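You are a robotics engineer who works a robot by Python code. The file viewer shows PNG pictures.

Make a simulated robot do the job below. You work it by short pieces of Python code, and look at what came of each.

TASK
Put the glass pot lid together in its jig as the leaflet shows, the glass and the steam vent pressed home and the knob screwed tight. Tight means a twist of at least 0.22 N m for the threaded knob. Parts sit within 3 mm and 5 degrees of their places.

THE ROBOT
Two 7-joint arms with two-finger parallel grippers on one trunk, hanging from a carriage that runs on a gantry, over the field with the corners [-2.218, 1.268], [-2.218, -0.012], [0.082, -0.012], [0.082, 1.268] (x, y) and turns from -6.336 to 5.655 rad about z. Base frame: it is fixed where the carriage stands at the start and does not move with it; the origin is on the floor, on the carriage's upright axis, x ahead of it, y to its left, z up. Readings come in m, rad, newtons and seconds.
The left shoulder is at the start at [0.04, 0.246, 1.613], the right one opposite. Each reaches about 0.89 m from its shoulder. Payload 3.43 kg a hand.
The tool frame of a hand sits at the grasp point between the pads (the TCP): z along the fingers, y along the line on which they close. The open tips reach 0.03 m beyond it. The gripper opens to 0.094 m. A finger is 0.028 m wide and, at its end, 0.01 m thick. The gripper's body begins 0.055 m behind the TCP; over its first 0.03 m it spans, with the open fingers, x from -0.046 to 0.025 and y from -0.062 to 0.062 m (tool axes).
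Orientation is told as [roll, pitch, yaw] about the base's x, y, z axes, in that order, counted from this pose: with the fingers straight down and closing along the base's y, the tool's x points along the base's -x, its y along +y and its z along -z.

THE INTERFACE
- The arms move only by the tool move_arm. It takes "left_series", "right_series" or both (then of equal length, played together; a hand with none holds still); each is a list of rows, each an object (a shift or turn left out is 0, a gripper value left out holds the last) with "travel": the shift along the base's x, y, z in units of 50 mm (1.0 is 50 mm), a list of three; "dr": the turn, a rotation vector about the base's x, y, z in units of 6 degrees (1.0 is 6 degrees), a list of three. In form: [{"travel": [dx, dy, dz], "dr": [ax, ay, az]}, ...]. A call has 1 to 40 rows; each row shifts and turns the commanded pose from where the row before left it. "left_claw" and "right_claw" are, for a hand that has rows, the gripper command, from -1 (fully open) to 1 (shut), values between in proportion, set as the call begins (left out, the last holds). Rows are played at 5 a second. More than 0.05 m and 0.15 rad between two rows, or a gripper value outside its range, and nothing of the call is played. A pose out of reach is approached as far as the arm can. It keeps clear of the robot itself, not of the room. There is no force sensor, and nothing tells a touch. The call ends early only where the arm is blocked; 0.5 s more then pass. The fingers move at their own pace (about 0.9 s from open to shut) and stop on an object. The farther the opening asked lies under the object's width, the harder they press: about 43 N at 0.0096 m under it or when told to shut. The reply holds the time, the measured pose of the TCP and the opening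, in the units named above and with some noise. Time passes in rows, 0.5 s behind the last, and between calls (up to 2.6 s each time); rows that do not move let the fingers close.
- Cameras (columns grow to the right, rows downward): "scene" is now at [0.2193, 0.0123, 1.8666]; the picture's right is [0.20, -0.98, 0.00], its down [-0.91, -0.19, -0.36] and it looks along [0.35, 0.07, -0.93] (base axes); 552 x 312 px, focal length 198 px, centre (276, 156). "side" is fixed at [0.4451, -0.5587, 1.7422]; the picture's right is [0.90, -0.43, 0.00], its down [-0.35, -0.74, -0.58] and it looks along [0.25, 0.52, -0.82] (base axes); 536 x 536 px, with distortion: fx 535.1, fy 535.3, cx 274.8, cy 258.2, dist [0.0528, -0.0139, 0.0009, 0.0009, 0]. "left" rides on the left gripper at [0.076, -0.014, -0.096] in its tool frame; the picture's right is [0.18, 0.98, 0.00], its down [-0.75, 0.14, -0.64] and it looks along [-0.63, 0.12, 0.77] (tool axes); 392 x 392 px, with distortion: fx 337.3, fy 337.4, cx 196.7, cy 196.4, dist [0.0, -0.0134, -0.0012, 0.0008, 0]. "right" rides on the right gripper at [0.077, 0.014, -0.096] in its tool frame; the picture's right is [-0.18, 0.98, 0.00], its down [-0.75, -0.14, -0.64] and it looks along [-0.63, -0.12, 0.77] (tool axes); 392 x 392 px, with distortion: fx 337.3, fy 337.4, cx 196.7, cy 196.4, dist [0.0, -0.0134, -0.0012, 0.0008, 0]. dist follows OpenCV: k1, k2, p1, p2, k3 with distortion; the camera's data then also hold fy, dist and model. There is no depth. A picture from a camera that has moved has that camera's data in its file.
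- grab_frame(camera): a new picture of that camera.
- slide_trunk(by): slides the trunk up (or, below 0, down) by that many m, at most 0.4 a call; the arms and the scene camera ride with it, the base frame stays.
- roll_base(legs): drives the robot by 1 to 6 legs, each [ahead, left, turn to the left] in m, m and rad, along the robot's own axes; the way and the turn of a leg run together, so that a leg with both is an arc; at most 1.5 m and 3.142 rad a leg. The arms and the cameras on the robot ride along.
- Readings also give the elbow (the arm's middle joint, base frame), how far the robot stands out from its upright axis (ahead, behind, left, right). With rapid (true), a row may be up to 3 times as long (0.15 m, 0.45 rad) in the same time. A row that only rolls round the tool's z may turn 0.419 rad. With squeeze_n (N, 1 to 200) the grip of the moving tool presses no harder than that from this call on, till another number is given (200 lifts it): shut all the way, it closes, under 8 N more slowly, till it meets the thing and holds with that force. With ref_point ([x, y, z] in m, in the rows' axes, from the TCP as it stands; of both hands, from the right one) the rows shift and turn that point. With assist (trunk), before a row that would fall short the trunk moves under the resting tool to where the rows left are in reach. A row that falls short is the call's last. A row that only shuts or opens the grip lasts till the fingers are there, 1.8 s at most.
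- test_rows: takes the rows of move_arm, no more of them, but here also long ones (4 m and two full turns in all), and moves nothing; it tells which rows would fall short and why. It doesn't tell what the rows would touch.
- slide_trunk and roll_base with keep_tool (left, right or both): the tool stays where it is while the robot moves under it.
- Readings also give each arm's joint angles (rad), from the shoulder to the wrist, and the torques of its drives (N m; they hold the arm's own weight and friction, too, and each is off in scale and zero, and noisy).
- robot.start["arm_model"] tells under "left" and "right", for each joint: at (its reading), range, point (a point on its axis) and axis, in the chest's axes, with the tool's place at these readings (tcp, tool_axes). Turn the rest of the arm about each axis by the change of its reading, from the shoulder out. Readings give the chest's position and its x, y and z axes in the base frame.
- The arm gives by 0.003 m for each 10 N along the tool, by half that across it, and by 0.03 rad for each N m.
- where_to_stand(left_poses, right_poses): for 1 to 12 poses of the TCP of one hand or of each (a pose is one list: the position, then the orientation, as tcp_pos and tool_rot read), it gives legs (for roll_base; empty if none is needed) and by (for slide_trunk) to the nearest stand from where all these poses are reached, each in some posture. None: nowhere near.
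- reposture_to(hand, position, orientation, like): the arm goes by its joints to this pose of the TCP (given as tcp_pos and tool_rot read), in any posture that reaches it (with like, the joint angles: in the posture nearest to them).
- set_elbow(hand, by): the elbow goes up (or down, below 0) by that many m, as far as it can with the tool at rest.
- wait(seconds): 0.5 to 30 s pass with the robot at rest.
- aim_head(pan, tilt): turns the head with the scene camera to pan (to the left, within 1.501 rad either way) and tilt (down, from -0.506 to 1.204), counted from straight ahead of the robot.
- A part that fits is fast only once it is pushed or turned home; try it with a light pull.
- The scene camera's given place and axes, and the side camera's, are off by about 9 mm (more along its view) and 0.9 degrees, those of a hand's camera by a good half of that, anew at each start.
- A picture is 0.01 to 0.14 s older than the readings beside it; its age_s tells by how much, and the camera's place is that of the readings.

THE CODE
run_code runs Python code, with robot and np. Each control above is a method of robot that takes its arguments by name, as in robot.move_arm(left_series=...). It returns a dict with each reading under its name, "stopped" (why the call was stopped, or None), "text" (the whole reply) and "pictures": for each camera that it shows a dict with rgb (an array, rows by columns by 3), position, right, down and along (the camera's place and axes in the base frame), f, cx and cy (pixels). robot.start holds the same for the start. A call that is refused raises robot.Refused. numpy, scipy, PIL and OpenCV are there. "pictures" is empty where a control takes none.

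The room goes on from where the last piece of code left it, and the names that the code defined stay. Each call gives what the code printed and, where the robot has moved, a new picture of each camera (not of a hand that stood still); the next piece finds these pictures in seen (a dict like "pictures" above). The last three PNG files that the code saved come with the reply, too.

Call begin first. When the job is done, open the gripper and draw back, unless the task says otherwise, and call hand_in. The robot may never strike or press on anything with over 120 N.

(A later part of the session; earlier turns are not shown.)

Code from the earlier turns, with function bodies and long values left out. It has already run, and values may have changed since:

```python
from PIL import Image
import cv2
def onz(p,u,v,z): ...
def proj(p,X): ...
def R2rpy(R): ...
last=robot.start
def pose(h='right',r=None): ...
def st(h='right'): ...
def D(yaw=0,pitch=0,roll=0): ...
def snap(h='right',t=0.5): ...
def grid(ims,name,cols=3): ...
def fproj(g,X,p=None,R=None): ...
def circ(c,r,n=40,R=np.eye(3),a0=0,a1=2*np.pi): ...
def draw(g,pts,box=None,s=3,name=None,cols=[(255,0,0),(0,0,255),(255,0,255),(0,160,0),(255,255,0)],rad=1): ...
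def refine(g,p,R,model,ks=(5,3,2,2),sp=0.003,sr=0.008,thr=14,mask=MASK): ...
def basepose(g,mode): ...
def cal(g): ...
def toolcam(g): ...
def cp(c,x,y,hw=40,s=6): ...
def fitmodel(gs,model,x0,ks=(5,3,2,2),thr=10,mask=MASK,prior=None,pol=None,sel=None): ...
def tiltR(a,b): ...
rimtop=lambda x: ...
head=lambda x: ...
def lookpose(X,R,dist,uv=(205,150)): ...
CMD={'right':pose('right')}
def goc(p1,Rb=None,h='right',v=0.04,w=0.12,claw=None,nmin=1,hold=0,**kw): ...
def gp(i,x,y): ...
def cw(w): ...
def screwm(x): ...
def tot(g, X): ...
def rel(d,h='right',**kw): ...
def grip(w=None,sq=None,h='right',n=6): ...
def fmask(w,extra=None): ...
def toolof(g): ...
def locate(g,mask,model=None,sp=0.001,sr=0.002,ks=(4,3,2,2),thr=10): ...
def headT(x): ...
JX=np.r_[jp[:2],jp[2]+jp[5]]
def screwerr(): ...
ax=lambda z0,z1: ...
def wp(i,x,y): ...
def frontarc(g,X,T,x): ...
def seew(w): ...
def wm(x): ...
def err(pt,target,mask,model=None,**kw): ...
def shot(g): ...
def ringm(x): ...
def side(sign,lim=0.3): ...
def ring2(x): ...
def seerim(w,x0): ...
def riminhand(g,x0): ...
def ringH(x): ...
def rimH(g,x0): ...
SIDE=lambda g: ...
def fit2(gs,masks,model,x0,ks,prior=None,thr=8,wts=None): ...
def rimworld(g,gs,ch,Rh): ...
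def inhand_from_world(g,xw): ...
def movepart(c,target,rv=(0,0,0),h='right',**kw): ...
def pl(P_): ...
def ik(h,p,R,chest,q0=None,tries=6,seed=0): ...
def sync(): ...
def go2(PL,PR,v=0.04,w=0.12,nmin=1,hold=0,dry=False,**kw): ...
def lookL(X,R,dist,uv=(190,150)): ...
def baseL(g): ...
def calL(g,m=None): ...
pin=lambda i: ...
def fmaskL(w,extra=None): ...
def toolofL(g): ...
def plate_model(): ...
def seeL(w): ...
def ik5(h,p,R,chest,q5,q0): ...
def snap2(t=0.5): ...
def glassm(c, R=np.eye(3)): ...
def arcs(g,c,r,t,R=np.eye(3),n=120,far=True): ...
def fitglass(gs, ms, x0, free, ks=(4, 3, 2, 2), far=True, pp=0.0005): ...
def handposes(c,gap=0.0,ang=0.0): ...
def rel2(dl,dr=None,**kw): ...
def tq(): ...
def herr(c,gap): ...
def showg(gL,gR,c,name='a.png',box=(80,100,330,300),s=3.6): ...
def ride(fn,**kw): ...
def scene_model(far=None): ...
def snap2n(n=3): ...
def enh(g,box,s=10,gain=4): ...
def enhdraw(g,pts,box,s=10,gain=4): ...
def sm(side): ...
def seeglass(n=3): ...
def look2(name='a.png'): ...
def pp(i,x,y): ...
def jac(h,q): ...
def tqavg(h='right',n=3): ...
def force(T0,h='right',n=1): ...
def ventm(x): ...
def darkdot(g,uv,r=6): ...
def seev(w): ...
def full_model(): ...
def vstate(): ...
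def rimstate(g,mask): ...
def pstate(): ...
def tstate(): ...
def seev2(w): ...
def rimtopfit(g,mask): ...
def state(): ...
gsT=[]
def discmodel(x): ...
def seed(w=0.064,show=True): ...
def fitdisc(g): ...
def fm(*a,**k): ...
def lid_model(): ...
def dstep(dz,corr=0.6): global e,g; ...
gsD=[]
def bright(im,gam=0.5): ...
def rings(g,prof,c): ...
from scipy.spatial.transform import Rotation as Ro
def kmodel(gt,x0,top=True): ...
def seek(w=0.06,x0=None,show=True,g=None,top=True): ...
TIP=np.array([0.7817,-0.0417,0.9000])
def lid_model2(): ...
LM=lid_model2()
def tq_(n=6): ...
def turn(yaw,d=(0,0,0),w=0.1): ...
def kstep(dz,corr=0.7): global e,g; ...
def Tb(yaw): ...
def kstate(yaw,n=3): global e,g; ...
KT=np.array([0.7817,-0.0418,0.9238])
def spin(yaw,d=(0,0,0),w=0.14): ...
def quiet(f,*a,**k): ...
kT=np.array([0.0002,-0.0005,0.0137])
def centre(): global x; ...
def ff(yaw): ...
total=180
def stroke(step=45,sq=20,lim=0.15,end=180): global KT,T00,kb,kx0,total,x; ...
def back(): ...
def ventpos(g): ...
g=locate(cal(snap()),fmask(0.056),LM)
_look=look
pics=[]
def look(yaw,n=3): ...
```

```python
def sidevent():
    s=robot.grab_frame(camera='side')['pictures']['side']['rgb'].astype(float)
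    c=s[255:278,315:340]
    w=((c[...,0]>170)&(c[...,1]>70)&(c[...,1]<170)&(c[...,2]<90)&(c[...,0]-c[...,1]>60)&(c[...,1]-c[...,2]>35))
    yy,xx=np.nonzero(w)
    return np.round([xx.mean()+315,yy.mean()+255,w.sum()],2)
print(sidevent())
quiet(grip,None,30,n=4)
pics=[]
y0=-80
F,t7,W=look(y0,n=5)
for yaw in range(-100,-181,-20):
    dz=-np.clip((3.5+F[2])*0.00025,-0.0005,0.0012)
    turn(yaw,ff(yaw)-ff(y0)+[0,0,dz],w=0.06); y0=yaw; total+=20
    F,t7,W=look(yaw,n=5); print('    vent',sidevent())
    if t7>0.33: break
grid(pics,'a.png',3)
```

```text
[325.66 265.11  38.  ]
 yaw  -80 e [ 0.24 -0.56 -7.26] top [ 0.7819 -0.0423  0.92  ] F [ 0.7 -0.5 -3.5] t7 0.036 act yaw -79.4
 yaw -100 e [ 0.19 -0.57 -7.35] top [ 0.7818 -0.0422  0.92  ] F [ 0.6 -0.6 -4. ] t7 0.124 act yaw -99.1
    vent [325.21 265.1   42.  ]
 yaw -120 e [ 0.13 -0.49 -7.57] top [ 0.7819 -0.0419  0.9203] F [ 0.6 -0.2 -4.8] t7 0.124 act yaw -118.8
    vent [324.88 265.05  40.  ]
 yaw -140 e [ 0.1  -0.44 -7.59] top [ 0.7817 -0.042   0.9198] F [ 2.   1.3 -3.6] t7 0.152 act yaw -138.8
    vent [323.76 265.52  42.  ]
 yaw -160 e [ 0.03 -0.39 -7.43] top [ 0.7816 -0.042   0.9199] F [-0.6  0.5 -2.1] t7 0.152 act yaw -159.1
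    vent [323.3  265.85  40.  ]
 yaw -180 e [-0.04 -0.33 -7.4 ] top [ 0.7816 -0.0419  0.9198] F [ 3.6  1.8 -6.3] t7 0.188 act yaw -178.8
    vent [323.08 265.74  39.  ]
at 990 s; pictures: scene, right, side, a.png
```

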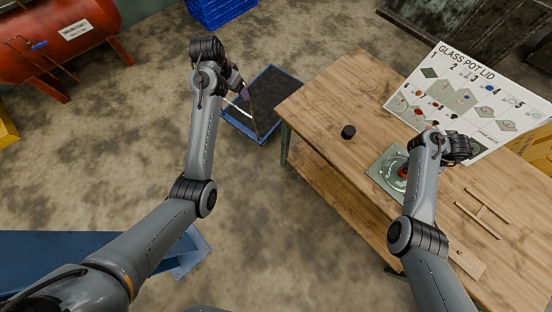

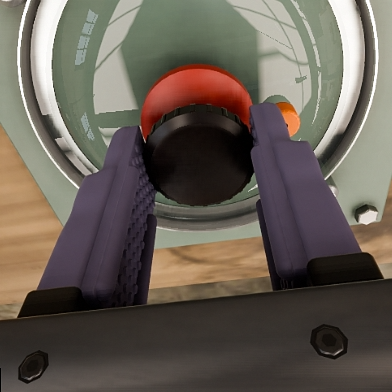

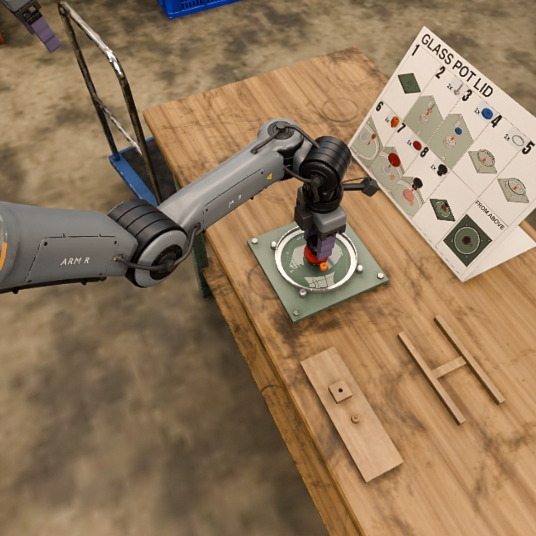

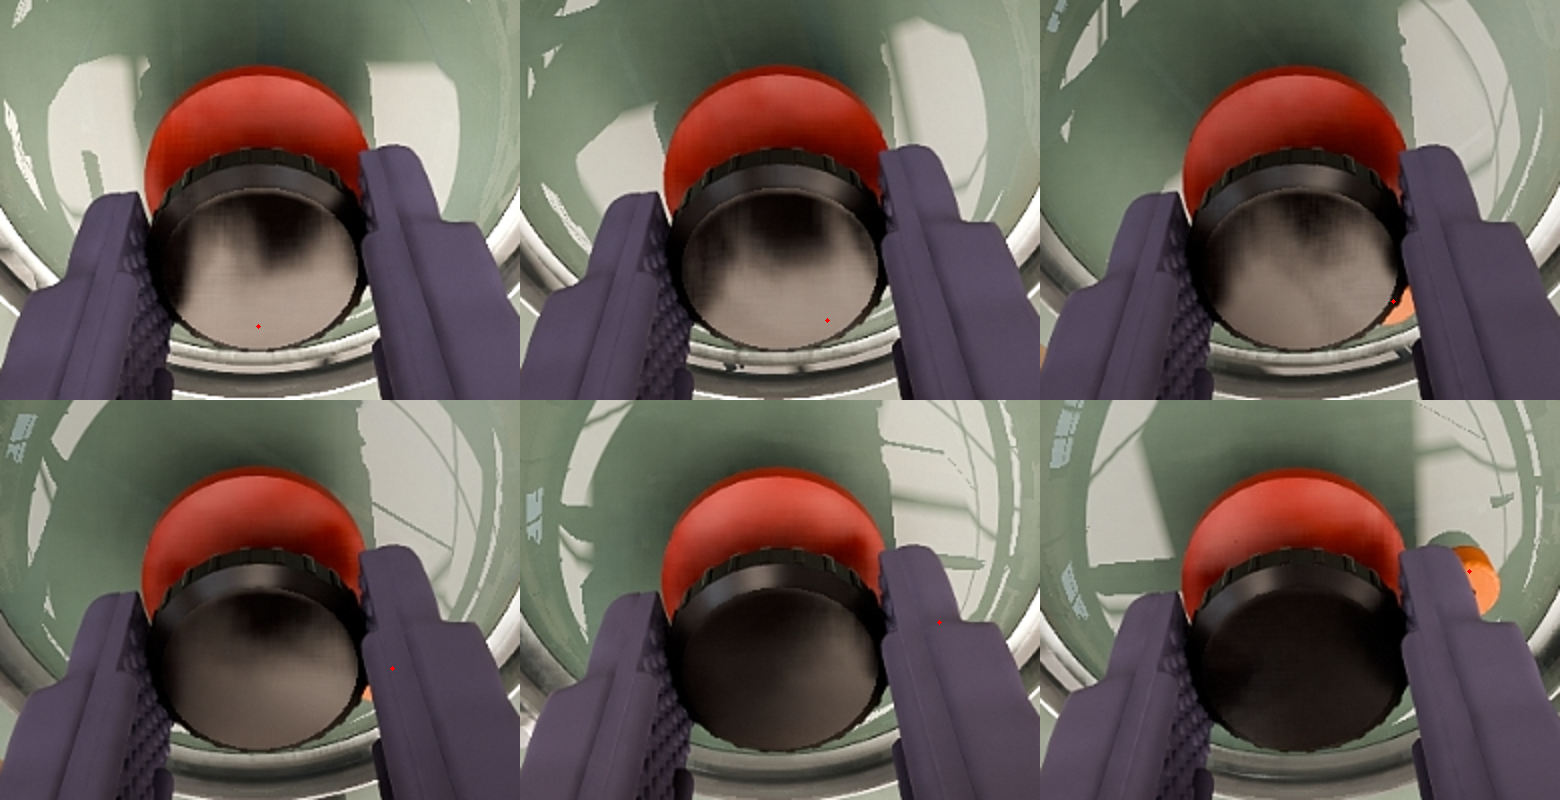

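```python
look=_look
rel([0,0,0.0012],v=0.001); quiet(grip,0.056,n=5)
rel([0,0,0.04],v=0.008)
def ventaz(show=True,w=0.056):
    g=locate(cal(snap()),fmask(w),LM)
    im=g['rgb'].astype(float)
    # search the dark dot of the vent along its circle
    best=None
    gray=im.sum(2)
    for a in np.radians(np.arange(-125,-65,0.5)):
        P=np.array([0.7815+0.037*np.cos(a),-0.0415+0.037*np.sin(a),0.8904])
        uv=np.ravel(proj(g,P)); ring=proj(g,circ(P,0.004,12)[0])
        if ring.min()<2 or ring.max()>389: continue
        rr=np.array([im[int(round(v)),int(round(u))] for u,v in ring])
        sc=np.mean(rr[:,0]-rr[:,2])
        if best is None or sc>best[0]: best=(sc,uv)
    d=darkdot(g,best[1],5); W=np.array(onz(g,d[0],d[1],0.8904))
    az=np.degrees(np.arctan2(W[1]+0.0414,W[0]-0.7815))
    print('vent',W.round(4),'azimuth %.1f r %.4f'%(az,np.hypot(W[1]+0.0414,W[0]-0.7815)))
    if show: draw(g,[np.array([d]),proj(g,np.array([[0.782,-0.0785,0.8904]])),fproj(g,LM[0])],(0,0,392,280),3,'a.png',rad=2)
    return g,W,az
spin(-180,(0,0,0))
g,W,az=ventaz()
```

```text
vent [ 0.786  -0.0766  0.8904] azimuth -82.6 r 0.0355
at 995 s; pictures: scene, right, side, a.png
```

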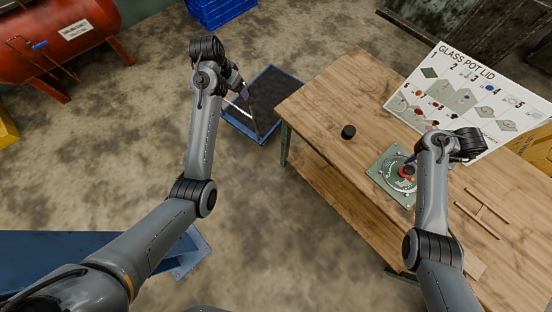

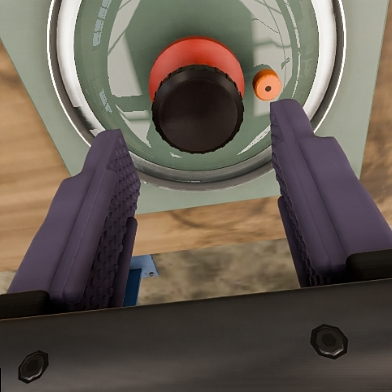

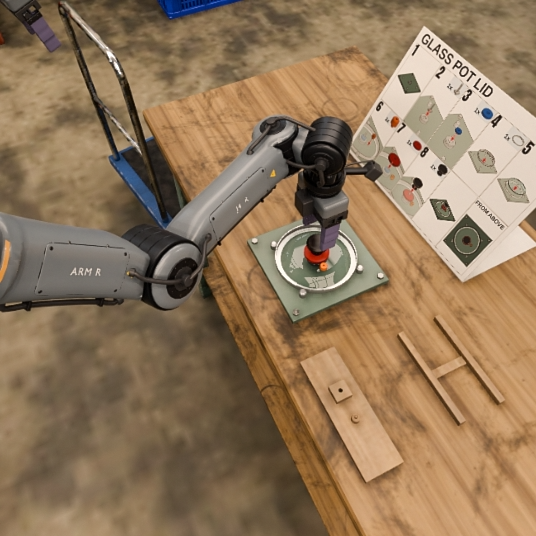

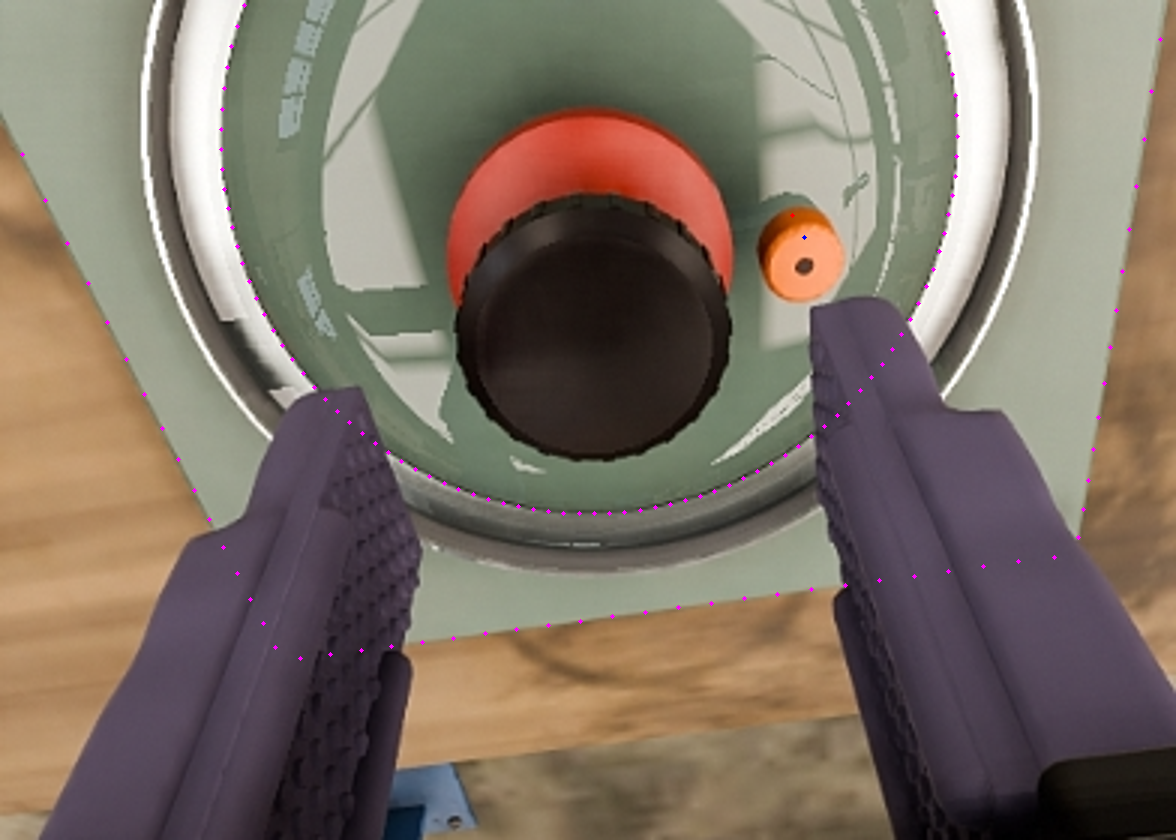

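```python
def ventaz(show=True,w=0.056,g=None):
    g=locate(cal(snap()),fmask(w),LM) if g is None else g
    im=g['rgb'].astype(float)
    best=None
    for rad in (0.0362,0.037,0.0378):
      for a in np.radians(np.arange(-125,-65,0.5)):
        P=np.array([0.7815+rad*np.cos(a),-0.0415+rad*np.sin(a),0.8904])
        uv=np.ravel(proj(g,P)); ring=proj(g,circ(P,0.0035,12)[0])
        if ring.min()<2 or ring.max()>389: continue
        rr=np.array([im[int(round(v)),int(round(u))] for u,v in ring])
        c=im[int(round(uv[1])),int(round(uv[0]))]
        sc=np.min(rr[:,0]-rr[:,2])-(c[0]-c[2])
        if best is None or sc>best[0]: best=(sc,uv)
    d=darkdot(g,best[1],5); W=np.array(onz(g,d[0],d[1],0.8904))
    az=np.degrees(np.arctan2(W[1]+0.0414,W[0]-0.7815))
    print('vent',W.round(4),'azimuth %.1f r %.4f score %d'%(az,np.hypot(W[1]+0.0414,W[0]-0.7815),best[0]))
    if show: draw(g,[np.array([d]),proj(g,np.array([[0.782,-0.0785,0.8904]])),fproj(g,LM[0])],(0,0,392,280),3,'a.png',rad=2)
    return g,W,az
g,W,az=ventaz(g=g,show=False)
for gg in gsT+gsD: ventaz(g=gg,show=False)
s=robot.grab_frame(camera='side')['pictures']['side']['rgb']
Image.fromarray(s[130:300,340:520]).resize((1260,1190),Image.BICUBIC).save('b.png')
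```

```text
vent [ 0.7768 -0.0783  0.8904] azimuth -97.2 r 0.0372 score 90
vent [ 0.782  -0.079   0.8904] azimuth -89.3 r 0.0376 score 57
vent [ 0.7824 -0.079   0.8904] azimuth -88.6 r 0.0376 score 43
vent [ 0.7828 -0.0789  0.8904] azimuth -88.0 r 0.0375 score 62
vent [ 0.7821 -0.0792  0.8904] azimuth -89.1 r 0.0378 score 57
vent [ 0.7826 -0.0789  0.8904] azimuth -88.3 r 0.0375 score 57
at 995 s; pictures: b.png
```

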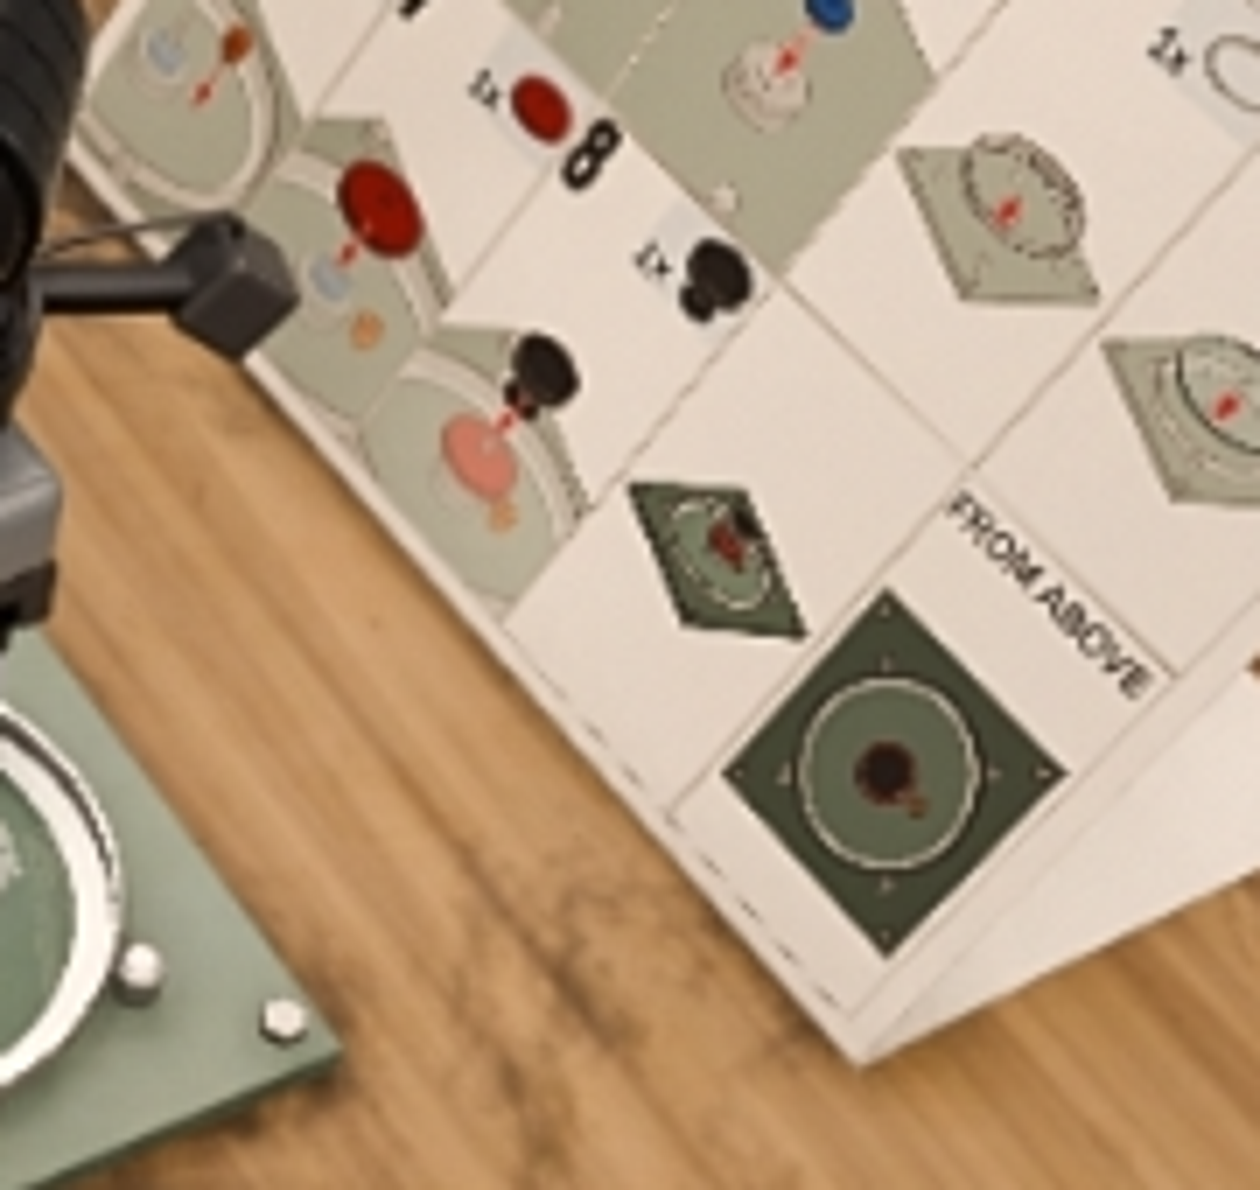

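```python
print(JX)
P=plate_model()[0]; P=P[np.linalg.norm(P[:,:2]-TIP[:2],axis=1)>0.04]
rect=cv2.minAreaRect((P[:,:2]*1000).astype(np.float32)); print(rect, P[:,2].mean())
st('left'); print(CMD['left'])
def Rleft(az,tilt,camdown=True):
    a=np.radians(az); t=np.radians(tilt)
    er=np.array([np.cos(a),np.sin(a),0]); up=np.array([0,0,1.])
    z=-(er*np.sin(t)+up*np.cos(t))
    xx=er*np.cos(t)-up*np.sin(t)   # outward-down
    if not camdown: xx=-xx
    return np.column_stack([xx,np.cross(z,xx),z])
for az_ in (120,135,150):
  for cd in (True,False):
    RL=Rleft(az_,48,cd); a=np.radians(az_)
    pL=np.array([0.7815+0.066*np.cos(a),-0.0414+0.066*np.sin(a),0.885])-RL@[0,0,0.03]
    r=robot.where_to_stand(left_poses=[list(map(float,np.r_[pL,R2rpy(RL)]))])
    print(az_,cd,pL.round(3),np.degrees(R2rpy(RL)).round(0),r['text'][:200] if isinstance(r,dict) else r)
```

```text
[ 0.7817 -0.0421  0.8734]
((781.7314453125, -42.14373779296875), (208.65452575683594, 208.6544952392578), 0.08729158341884613) 0.8611510548396092
left t 994.5 p [0.4517 0.5736 1.1018] rpy [  0.1 -14.8  15.3] w 0.0705 q [0.613, -0.028, 0.065, 1.438, 0.161, -1.81, -0.55] elb [0.1551, 0.3397, 1.1486] chest [0.0833, -0.0062, 1.4071]
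(array([0.4528, 0.5731, 1.1016]), array([[-0.9324, -0.2643,  0.2465],
       [-0.255 ,  0.9644,  0.0695],
       [-0.2561,  0.0019, -0.9666]]))
120 True [0.737 0.035 0.905] [  0. -48. -60.] legs: [[0.0, 0.0, -1.047]]
by: -0.1
120 False [0.737 0.035 0.905] [ -0.  48. 120.] legs: [[0.0, 0.0, -1.047]]
by: -0.1
135 True [0.719 0.021 0.905] [  0. -48. -45.] legs: [[0.0, 0.0, -0.524]]
by: -0.2
135 False [0.719 0.021 0.905] [  0.  48. 135.] legs: [[0.0, 0.0, -0.524]]
by: -0.2
150 True [0.705 0.003 0.905] [  0. -48. -30.] legs: [[0.0, 0.0, -0.524]]
by: -0.2
150 False [0.705 0.003 0.905] [  0.  48. 150.] legs: [[0.0, 0.0, -0.524]]
by: -0.2
at 995 s; pictures: scene, side
```

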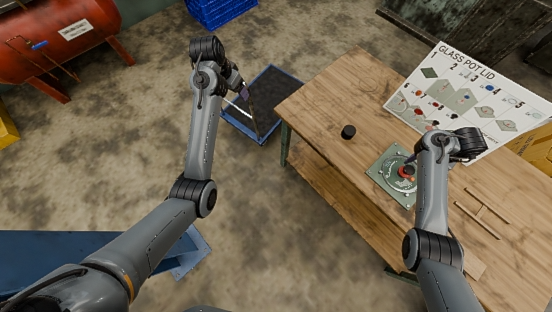

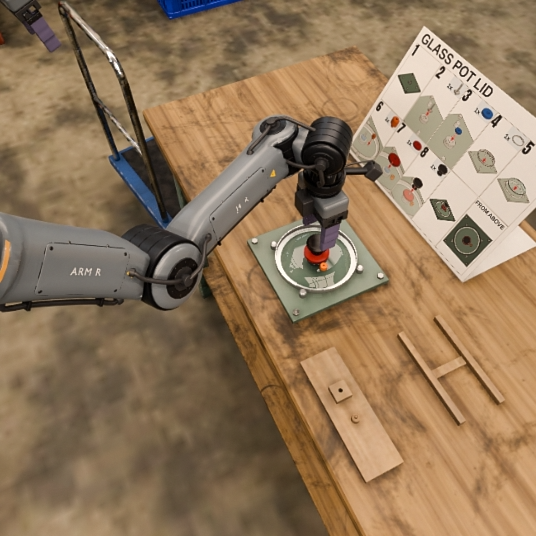

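```python
Wv=W.copy(); azv=az
yawv=-90+(azv+90)
Rv2=D(yawv)
vT3=np.array([0.0055,-0.0005,0.0245])
pg=Wv-Rv2@vT3
print(pg, CMD['right'][0], pose('right')[0])
offc=CMD['right'][0]-toolof(g)[0]; print(offc)
goc(CMD['right'][0],Rv2,v=0.005)
goc(np.r_[(pg+offc)[:2],CMD['right'][0][2]],Rv2,v=0.006,claw=cw(0.024))
quiet(grip,0.024,n=3)
def mask_knob(w):
    m=fmask(w).copy(); g=cal(snap())
    uv=np.vstack([proj(g,circ(np.array([0.7817,-0.042,z]),r,48)[0]) for z,r in ((0.92,0.024),(0.91,0.025),(0.886,0.028))])
    cv2.fillConvexPoly(m,cv2.convexHull(uv.astype(np.int32)),0); return m
g,e=err(vT3,Wv,mask_knob(0.024),LM)
rel([-e[0],-e[1],-(e[2]-0.02)],v=0.005)
g,e=err(vT3,Wv,mask_knob(0.024),LM)
draw(g,[proj(g,Wv[None]),fproj(g,LM[0])],(0,0,392,280),3,'a.png',rad=2);
```

```text
[ 0.7766 -0.0838  0.9149] [ 0.7839 -0.041   0.9711] [ 0.7814 -0.0425  0.9737]
[ 0.0031  0.0018 -0.0021]
err mm [ 0.25  0.61 58.81] rpy [  0.33  -0.09 -96.64] fit 0.09 68 read-cmd [-2.6 -0.9  3.9] vis-cmd [-2.9 -1.1  2.6] tq [17.08, 7.35, 1.8, 9.37]
err mm [ 0.4  -0.94 19.09] rpy [  0.28  -0.07 -96.64] fit 0.1 58 read-cmd [-0.9 -3.2  1.5] vis-cmd [-2.5 -2.1  1.7] tq [17.19, 7.17, 0.62, 9.52]
at 1004 s; pictures: scene, right, side, a.png
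```

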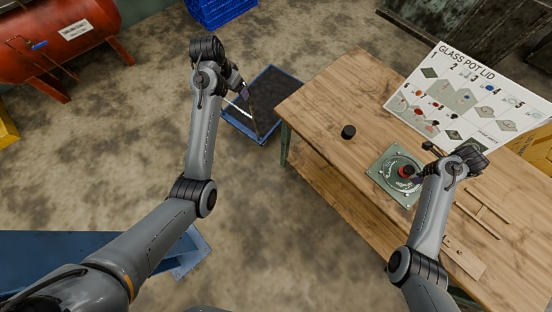

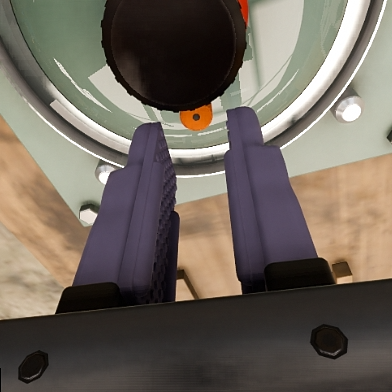

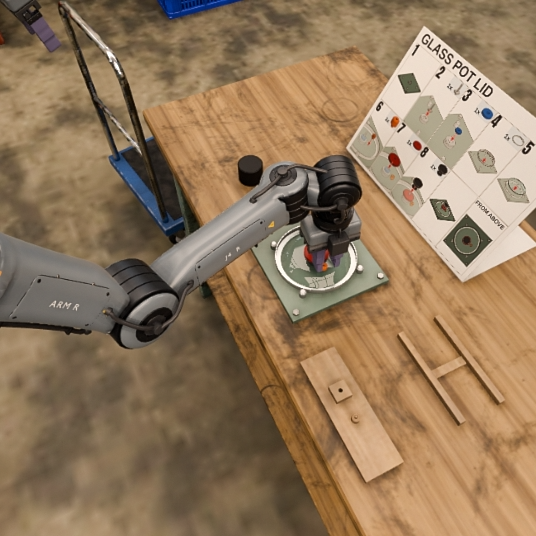

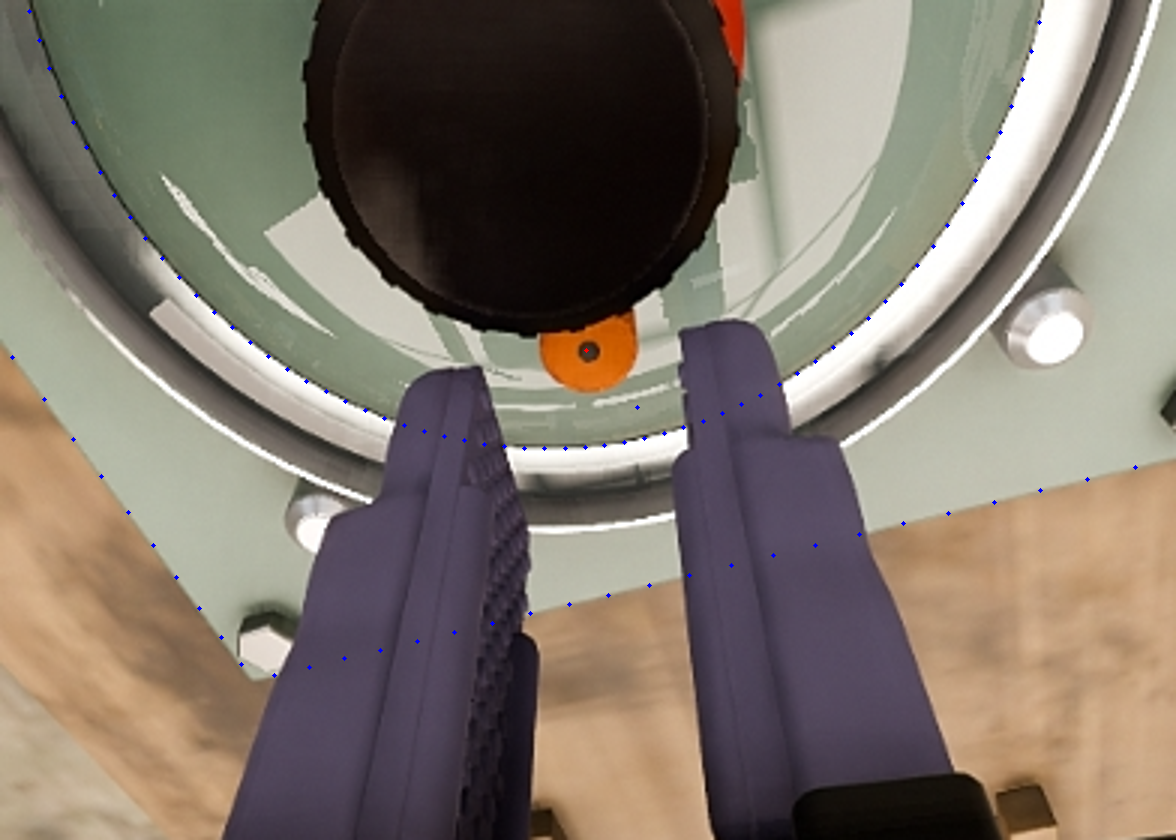

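```python
T0=tqavg()
rel([-e[0],-e[1],-(e[2]-0.008)],v=0.003)
g,e=err(vT3,Wv,mask_knob(0.024),LM); print(force(T0)[0].round(1))
rel([-0.8*e[0],-0.8*e[1],-(e[2]-0.0005)],v=0.002)
g,e=err(vT3,Wv,mask_knob(0.024),LM); print(force(T0)[0].round(1))
draw(g,[proj(g,Wv[None]),fproj(g,LM[0])],(0,0,392,280),3,'a.png',rad=2);
```

```text
err mm [ 0.16 -0.13  8.45] rpy [  0.34  -0.03 -96.64] fit 0.1 53 read-cmd [-2.3 -2.8  2.6] vis-cmd [-2.3 -2.2  2.1] tq [17.1, 6.99, 0.37, 9.48]
[ 0.3  0.5 -0.2]
err mm [-0.05 -0.08  1.28] rpy [  0.36  -0.01 -96.6 ] fit 0.08 48 read-cmd [-2.8 -1.3  2.7] vis-cmd [-2.4 -2.3  2.9] tq [17.28, 6.63, 0.36, 8.95]
[ 0.1  0.5 -0.1]
at 1011 s; pictures: scene, right, side, a.png
```

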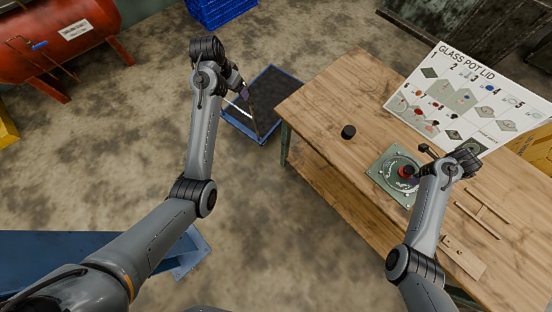

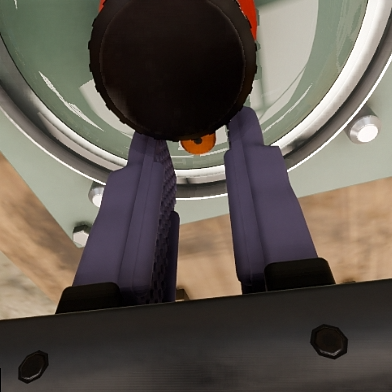

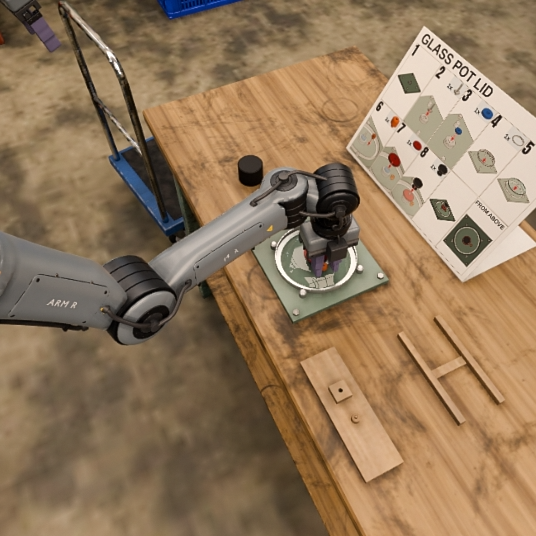

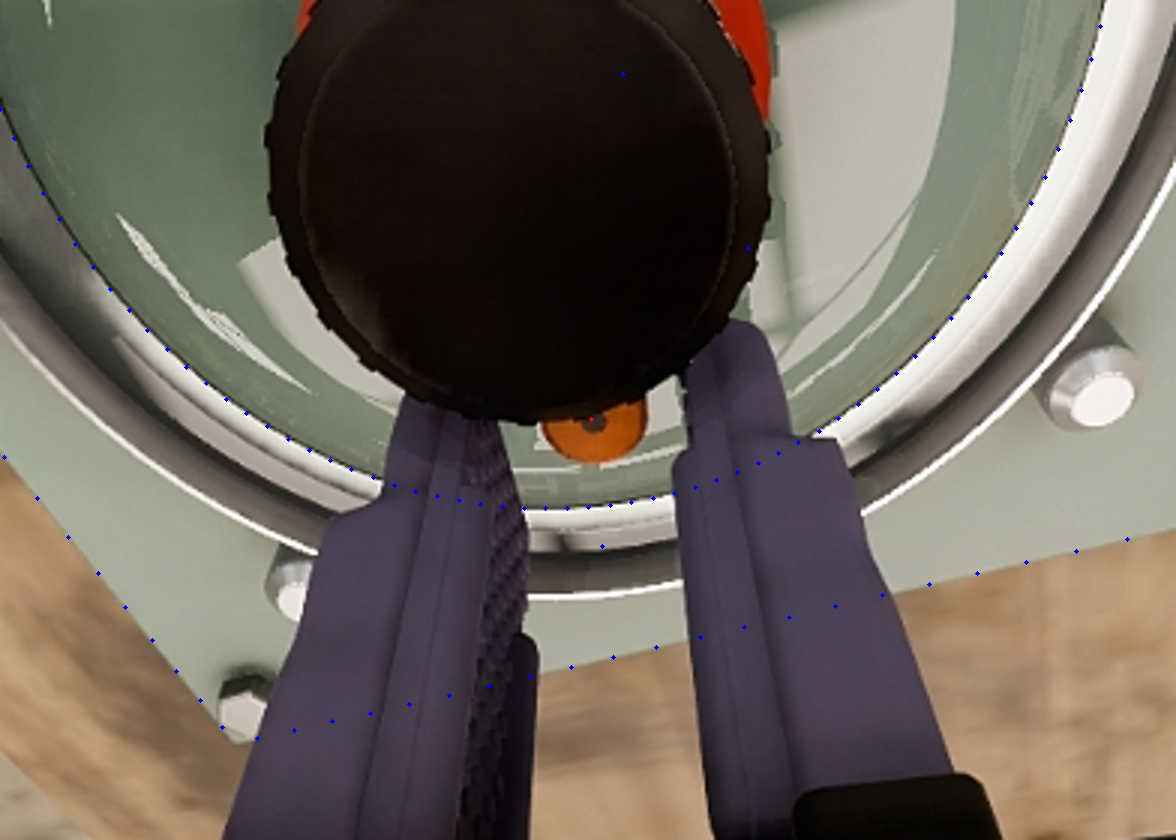

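```python
rel([0,0,-0.0008],v=0.001)
grip(None,20,n=7)
C0=np.array([0.7815,-0.0414,0])
def vstate():
    g,e=quiet(err,vT3,Wv,mask_knob(0.013),LM)
    P=Wv+e
    az=np.degrees(np.arctan2(P[1]-C0[1],P[0]-C0[0]))
    print('az %.1f r %.4f z %.4f'%(az,np.hypot(*(P-C0)[:2]),P[2]),'F',force(T0,n=2)[0].round(1))
    pics.append(draw(g,[],(90,0,300,200),2.5))
    return az
def arc(deg):
    p,R=CMD['right']; Q=Ro.from_euler('z',deg,degrees=True).as_matrix()
    pa=pose('right')[0]
    d=(Q-np.eye(3))@np.r_[(pa-C0)[:2],0]
    goc(p+d,Q@R,v=0.0007)
pics=[]
az=vstate()
for i in range(6):
    if az>-88.8: break
    arc(min(3,-88.0-az)); az=vstate()
    if np.linalg.norm(force(T0)[0])>15: break
grid(pics,'a.png',3)
```

```text
width 0.0127
az -96.5 r 0.0368 z 0.8902 F [-0.2  0.2 -0.2]
az -95.6 r 0.0368 z 0.8902 F [ 3.3 -1.  -4. ]
az -93.3 r 0.0367 z 0.8902 F [ 3.3  0.4 -0.9]
az -92.8 r 0.0367 z 0.8902 F [ 5.  -0.6 -2.2]
az -89.6 r 0.0365 z 0.8903 F [ 7.7 -0.6 -5.1]
az -89.1 r 0.0363 z 0.8904 F [ 6.9 -0.2 -2.7]
az -88.3 r 0.0364 z 0.8904 F [ 6.7 -2.  -2.2]
at 1036 s; pictures: scene, right, side, a.png
```

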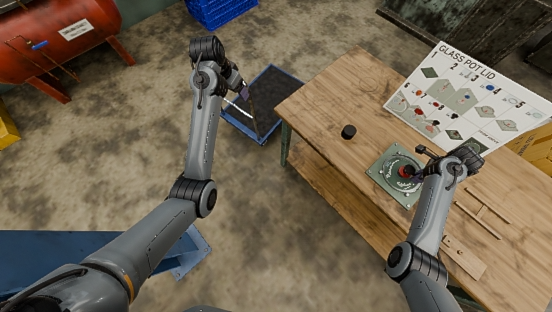

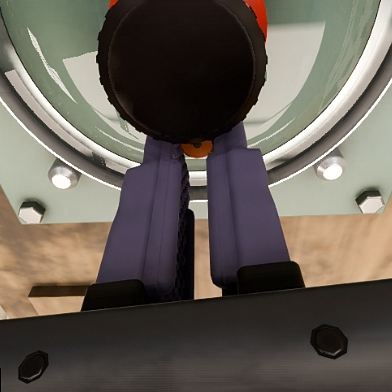

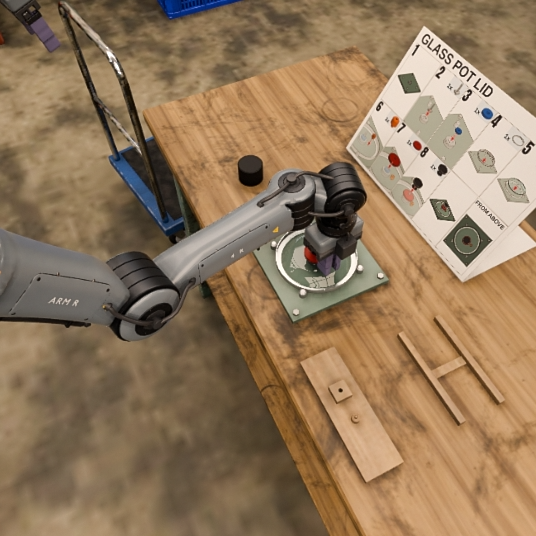

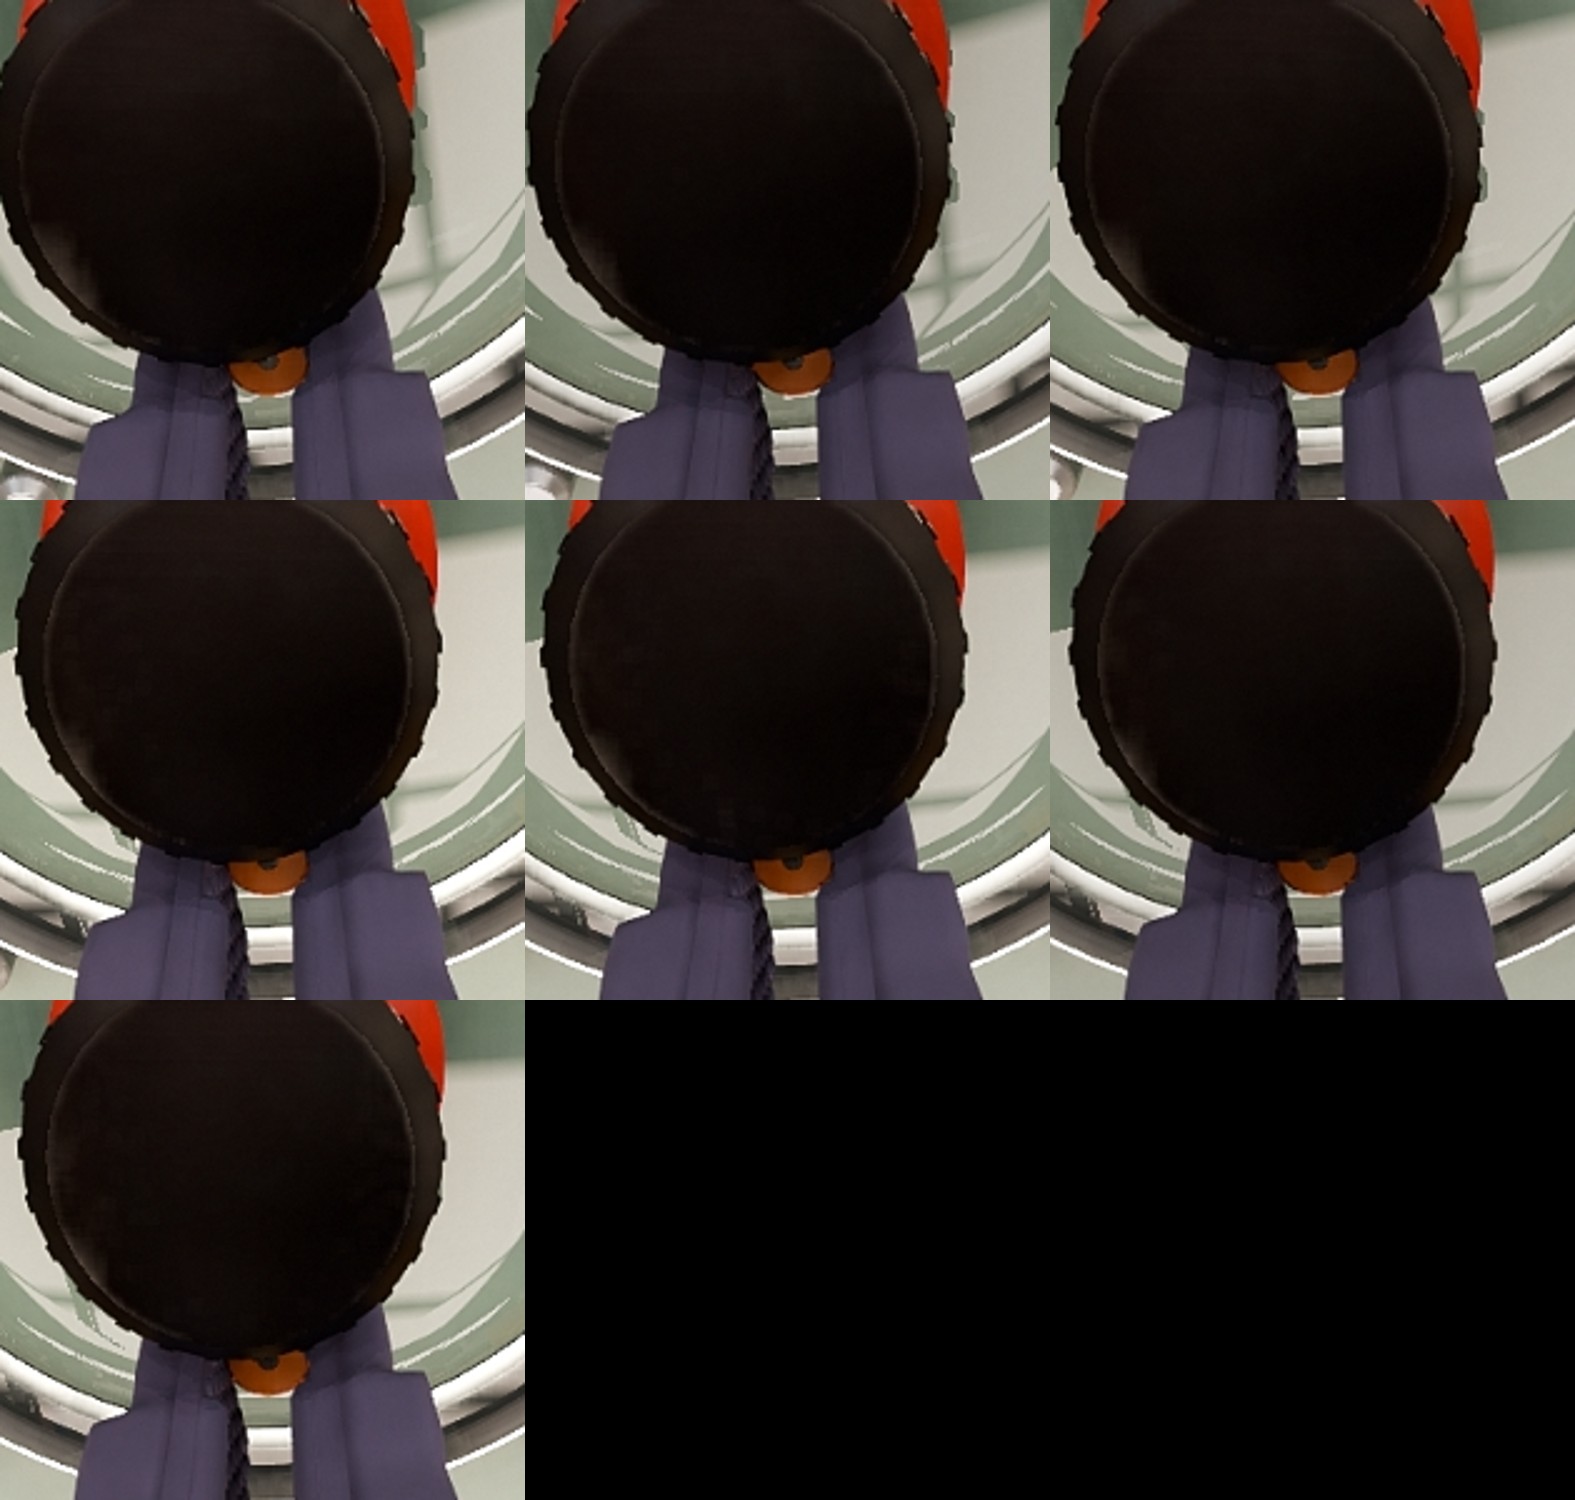

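```python
rel([-0.0012,0,0.0005],v=0.0007)
quiet(grip,0.024,n=5)
print(force(T0)[0].round(1))
rel([0,-0.001,0.06],v=0.005)
quiet(grip,0.056,n=4)
offc=CMD['right'][0]-pose('right')[0]
pk0=np.array([0.7817,-0.042,0.975])+offc
goc(pk0,D(-50),v=0.008)
goc(pk0,D(0),v=0.008)
g,W,az=ventaz()
print(sidevent())
```

```text
[0.  0.  0.8]
vent [ 0.7835 -0.0784  0.8904] azimuth -86.8 r 0.0370 score 71
[326.32 264.82  38.  ]
at 1048 s; pictures: scene, right, side, a.png
```

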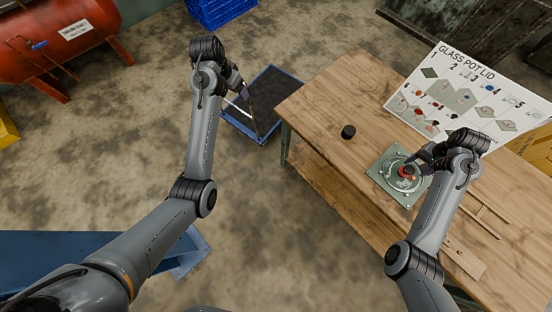

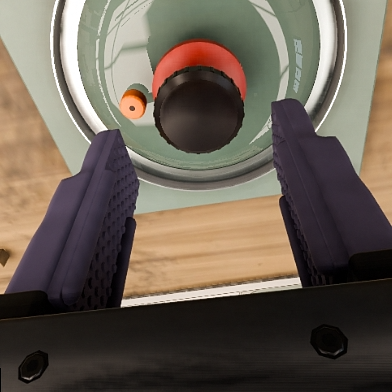

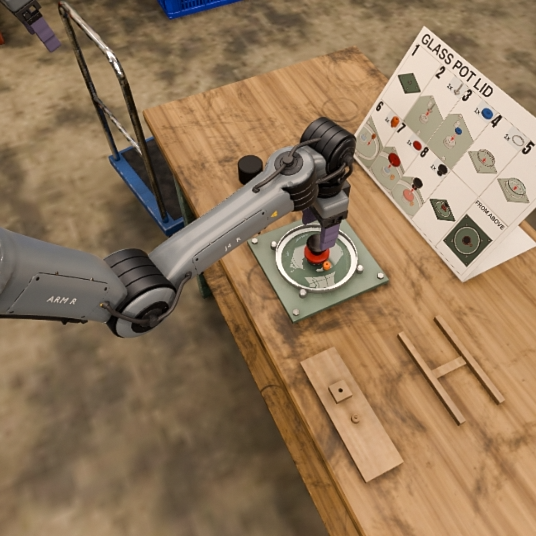

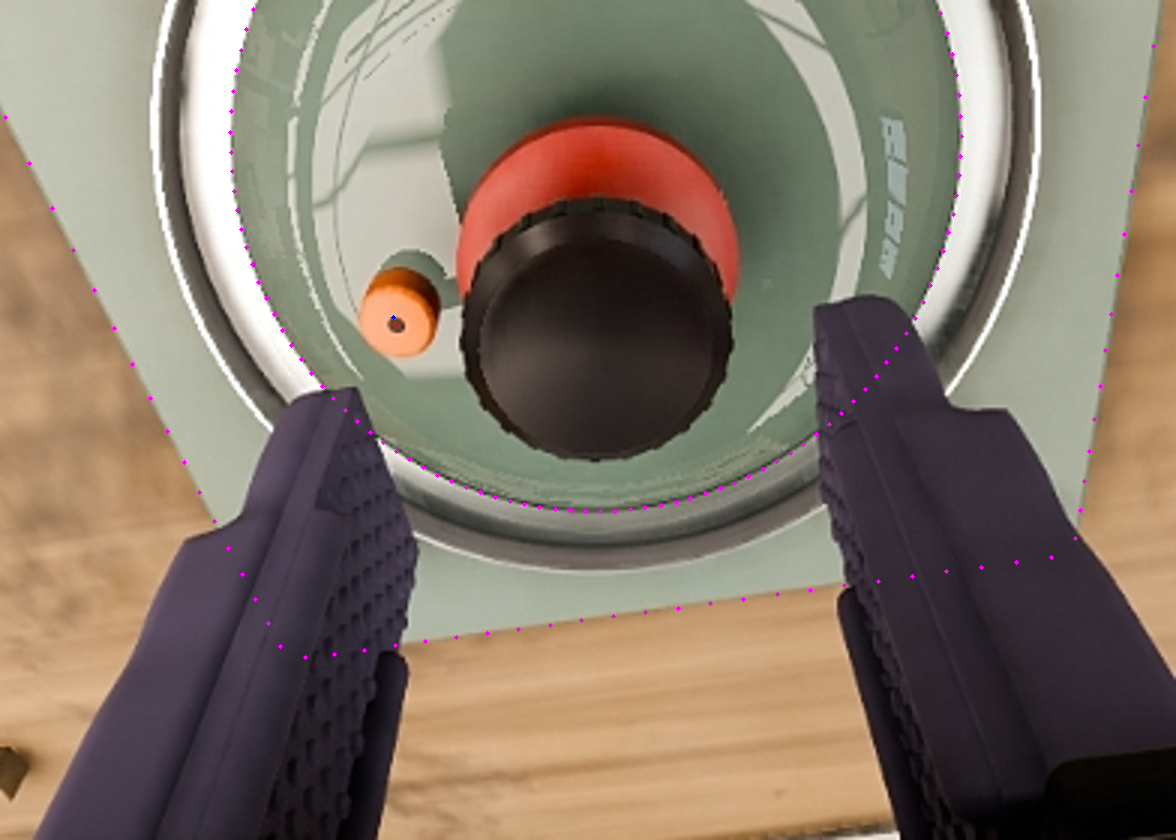

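```python
KT=np.array([0.7817,-0.042,0.9199])
g,x=seek(0.056,top=False,show=False)
rel(D(0)@(x-kT)+[0,0,0.004],v=0.006)
centre()
T00=tqavg(n=5); print('t7 idle',T00[6].round(3))
quiet(grip,None,200,n=7)
g,x=quiet(seek,0.042,x0=kT,top=False,show=False)
kx0=x.copy(); kb=np.array([x[0],x[1],0.0414+0.5*(x[2]-0.0139)])
rel([0,0,-0.003],v=0.001); F,t7,W=look(0)
rel([0,0,-(17+F[2])*0.00033],v=0.001); F,t7,W=look(0)
y0=0
def step(yaw,Fz=18,n=5):
    global y0,F,t7,total
    dz=-np.clip((Fz+F[2])*0.00025,-0.001,0.0012)
    turn(yaw,ff(yaw)-ff(y0)+[0,0,dz],w=0.06); total+=y0-yaw; y0=yaw
    t_first=last['right_joint torques'][6]
    F,t7,W=look(yaw,n=n); print('    first t7',t_first,'vent',sidevent())
for yaw in (-20,-40,-60):
    step(yaw)
    if t7>0.5: break
```

```text
knob top in tool [-0.51 -0.86 55.38] world [ 0.7821 -0.0421  0.9207]
centred [-0.   0.2 -0.2]
t7 idle -0.056
 yaw    0 e [-0.69  0.14 -7.91] top [ 0.7808 -0.0416  0.9198] F [ 4.3 -0.  -5.9] t7 -0.060 act yaw 0.7
 yaw    0 e [-0.65  0.14 -7.95] top [ 0.7809 -0.0416  0.9197] F [  9.3   0.8 -15.8] t7 -0.050 act yaw 0.7
 yaw  -20 e [ 0.27 -0.35 -8.23] top [ 0.7806 -0.0415  0.9199] F [  8.1   1.8 -16.9] t7 0.280 act yaw -18.3
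    first t7 0.59 vent [324.61 265.42  38.  ]
 yaw  -40 e [ 2.17 -2.1  -9.15] top [ 0.7836 -0.0447  0.9165] F [  3.1   3.1 -12.7] t7 0.962 act yaw -37.2
    first t7 1.15 vent [323.45 265.95  38.  ]
at 1071 s; pictures: scene, right, side
```

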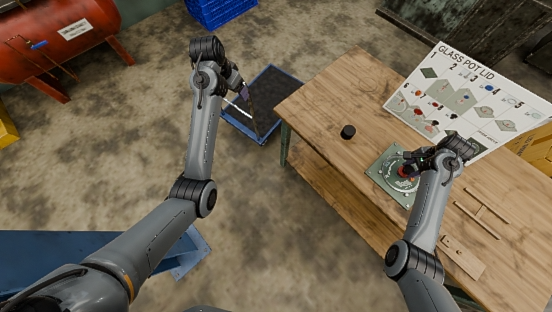

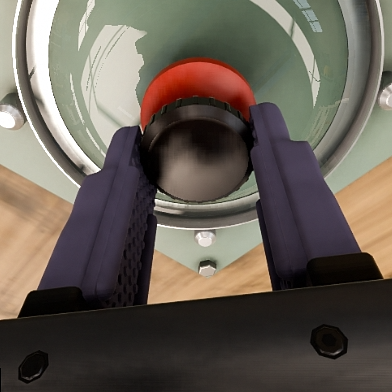

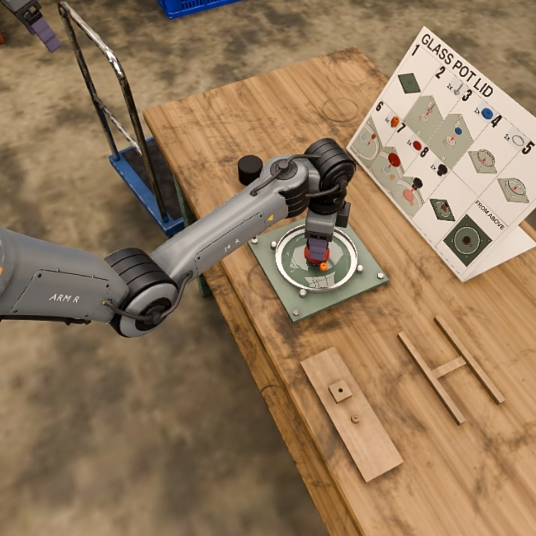

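```python
rel([0,0,0.003],v=0.001)
print(last['right_joint torques'])
grip(0.058,n=7)
print(tqavg().round(2))
rel([0,0,0.042],v=0.006)
quiet(grip,0.07,n=3)
offc=CMD['right'][0]-pose('right')[0]
gsF=[];ims=[]
for yaw in (0,-90,-180):
    R=D(yaw)
    p=lookpose(np.array([0.7817,-0.0416,0.885]),R,0.205,(196,105))
    goc(p+offc,R,v=0.008)
    g=locate(cal(snap()),fmask(0.07),LM); gsF.append(g)
    if yaw!=-90: ventaz(g=g,show=False)
    _,x=seek(0.07,g=g,show=False,top=(yaw==-90))
    ims.append(draw(g,[fproj(g,LM[0])],(40,0,360,230),2.4))
grid(ims,'a.png',2)
```

```text
[17.14, 2.82, -0.59, 8.29, 0.57, -0.55, 0.85]
width 0.0587
[17.93  5.97  0.81  9.63 -0.03 -0.   -0.04]
vent [ 0.7809 -0.0785  0.8904] azimuth -90.9 r 0.0371 score 77
knob top in tool [-14.47  -6.89  63.7 ] world [ 0.7812 -0.0415  0.9196]
knob top in tool [-15.61  -4.68  63.33] world [ 0.781  -0.0414  0.9196]
vent [ 0.7795 -0.0784  0.8904] azimuth -93.1 r 0.0370 score 84
knob top in tool [-12.48  -2.98  63.56] world [ 0.7803 -0.0415  0.9196]
at 1088 s; pictures: scene, right, side, a.png
```

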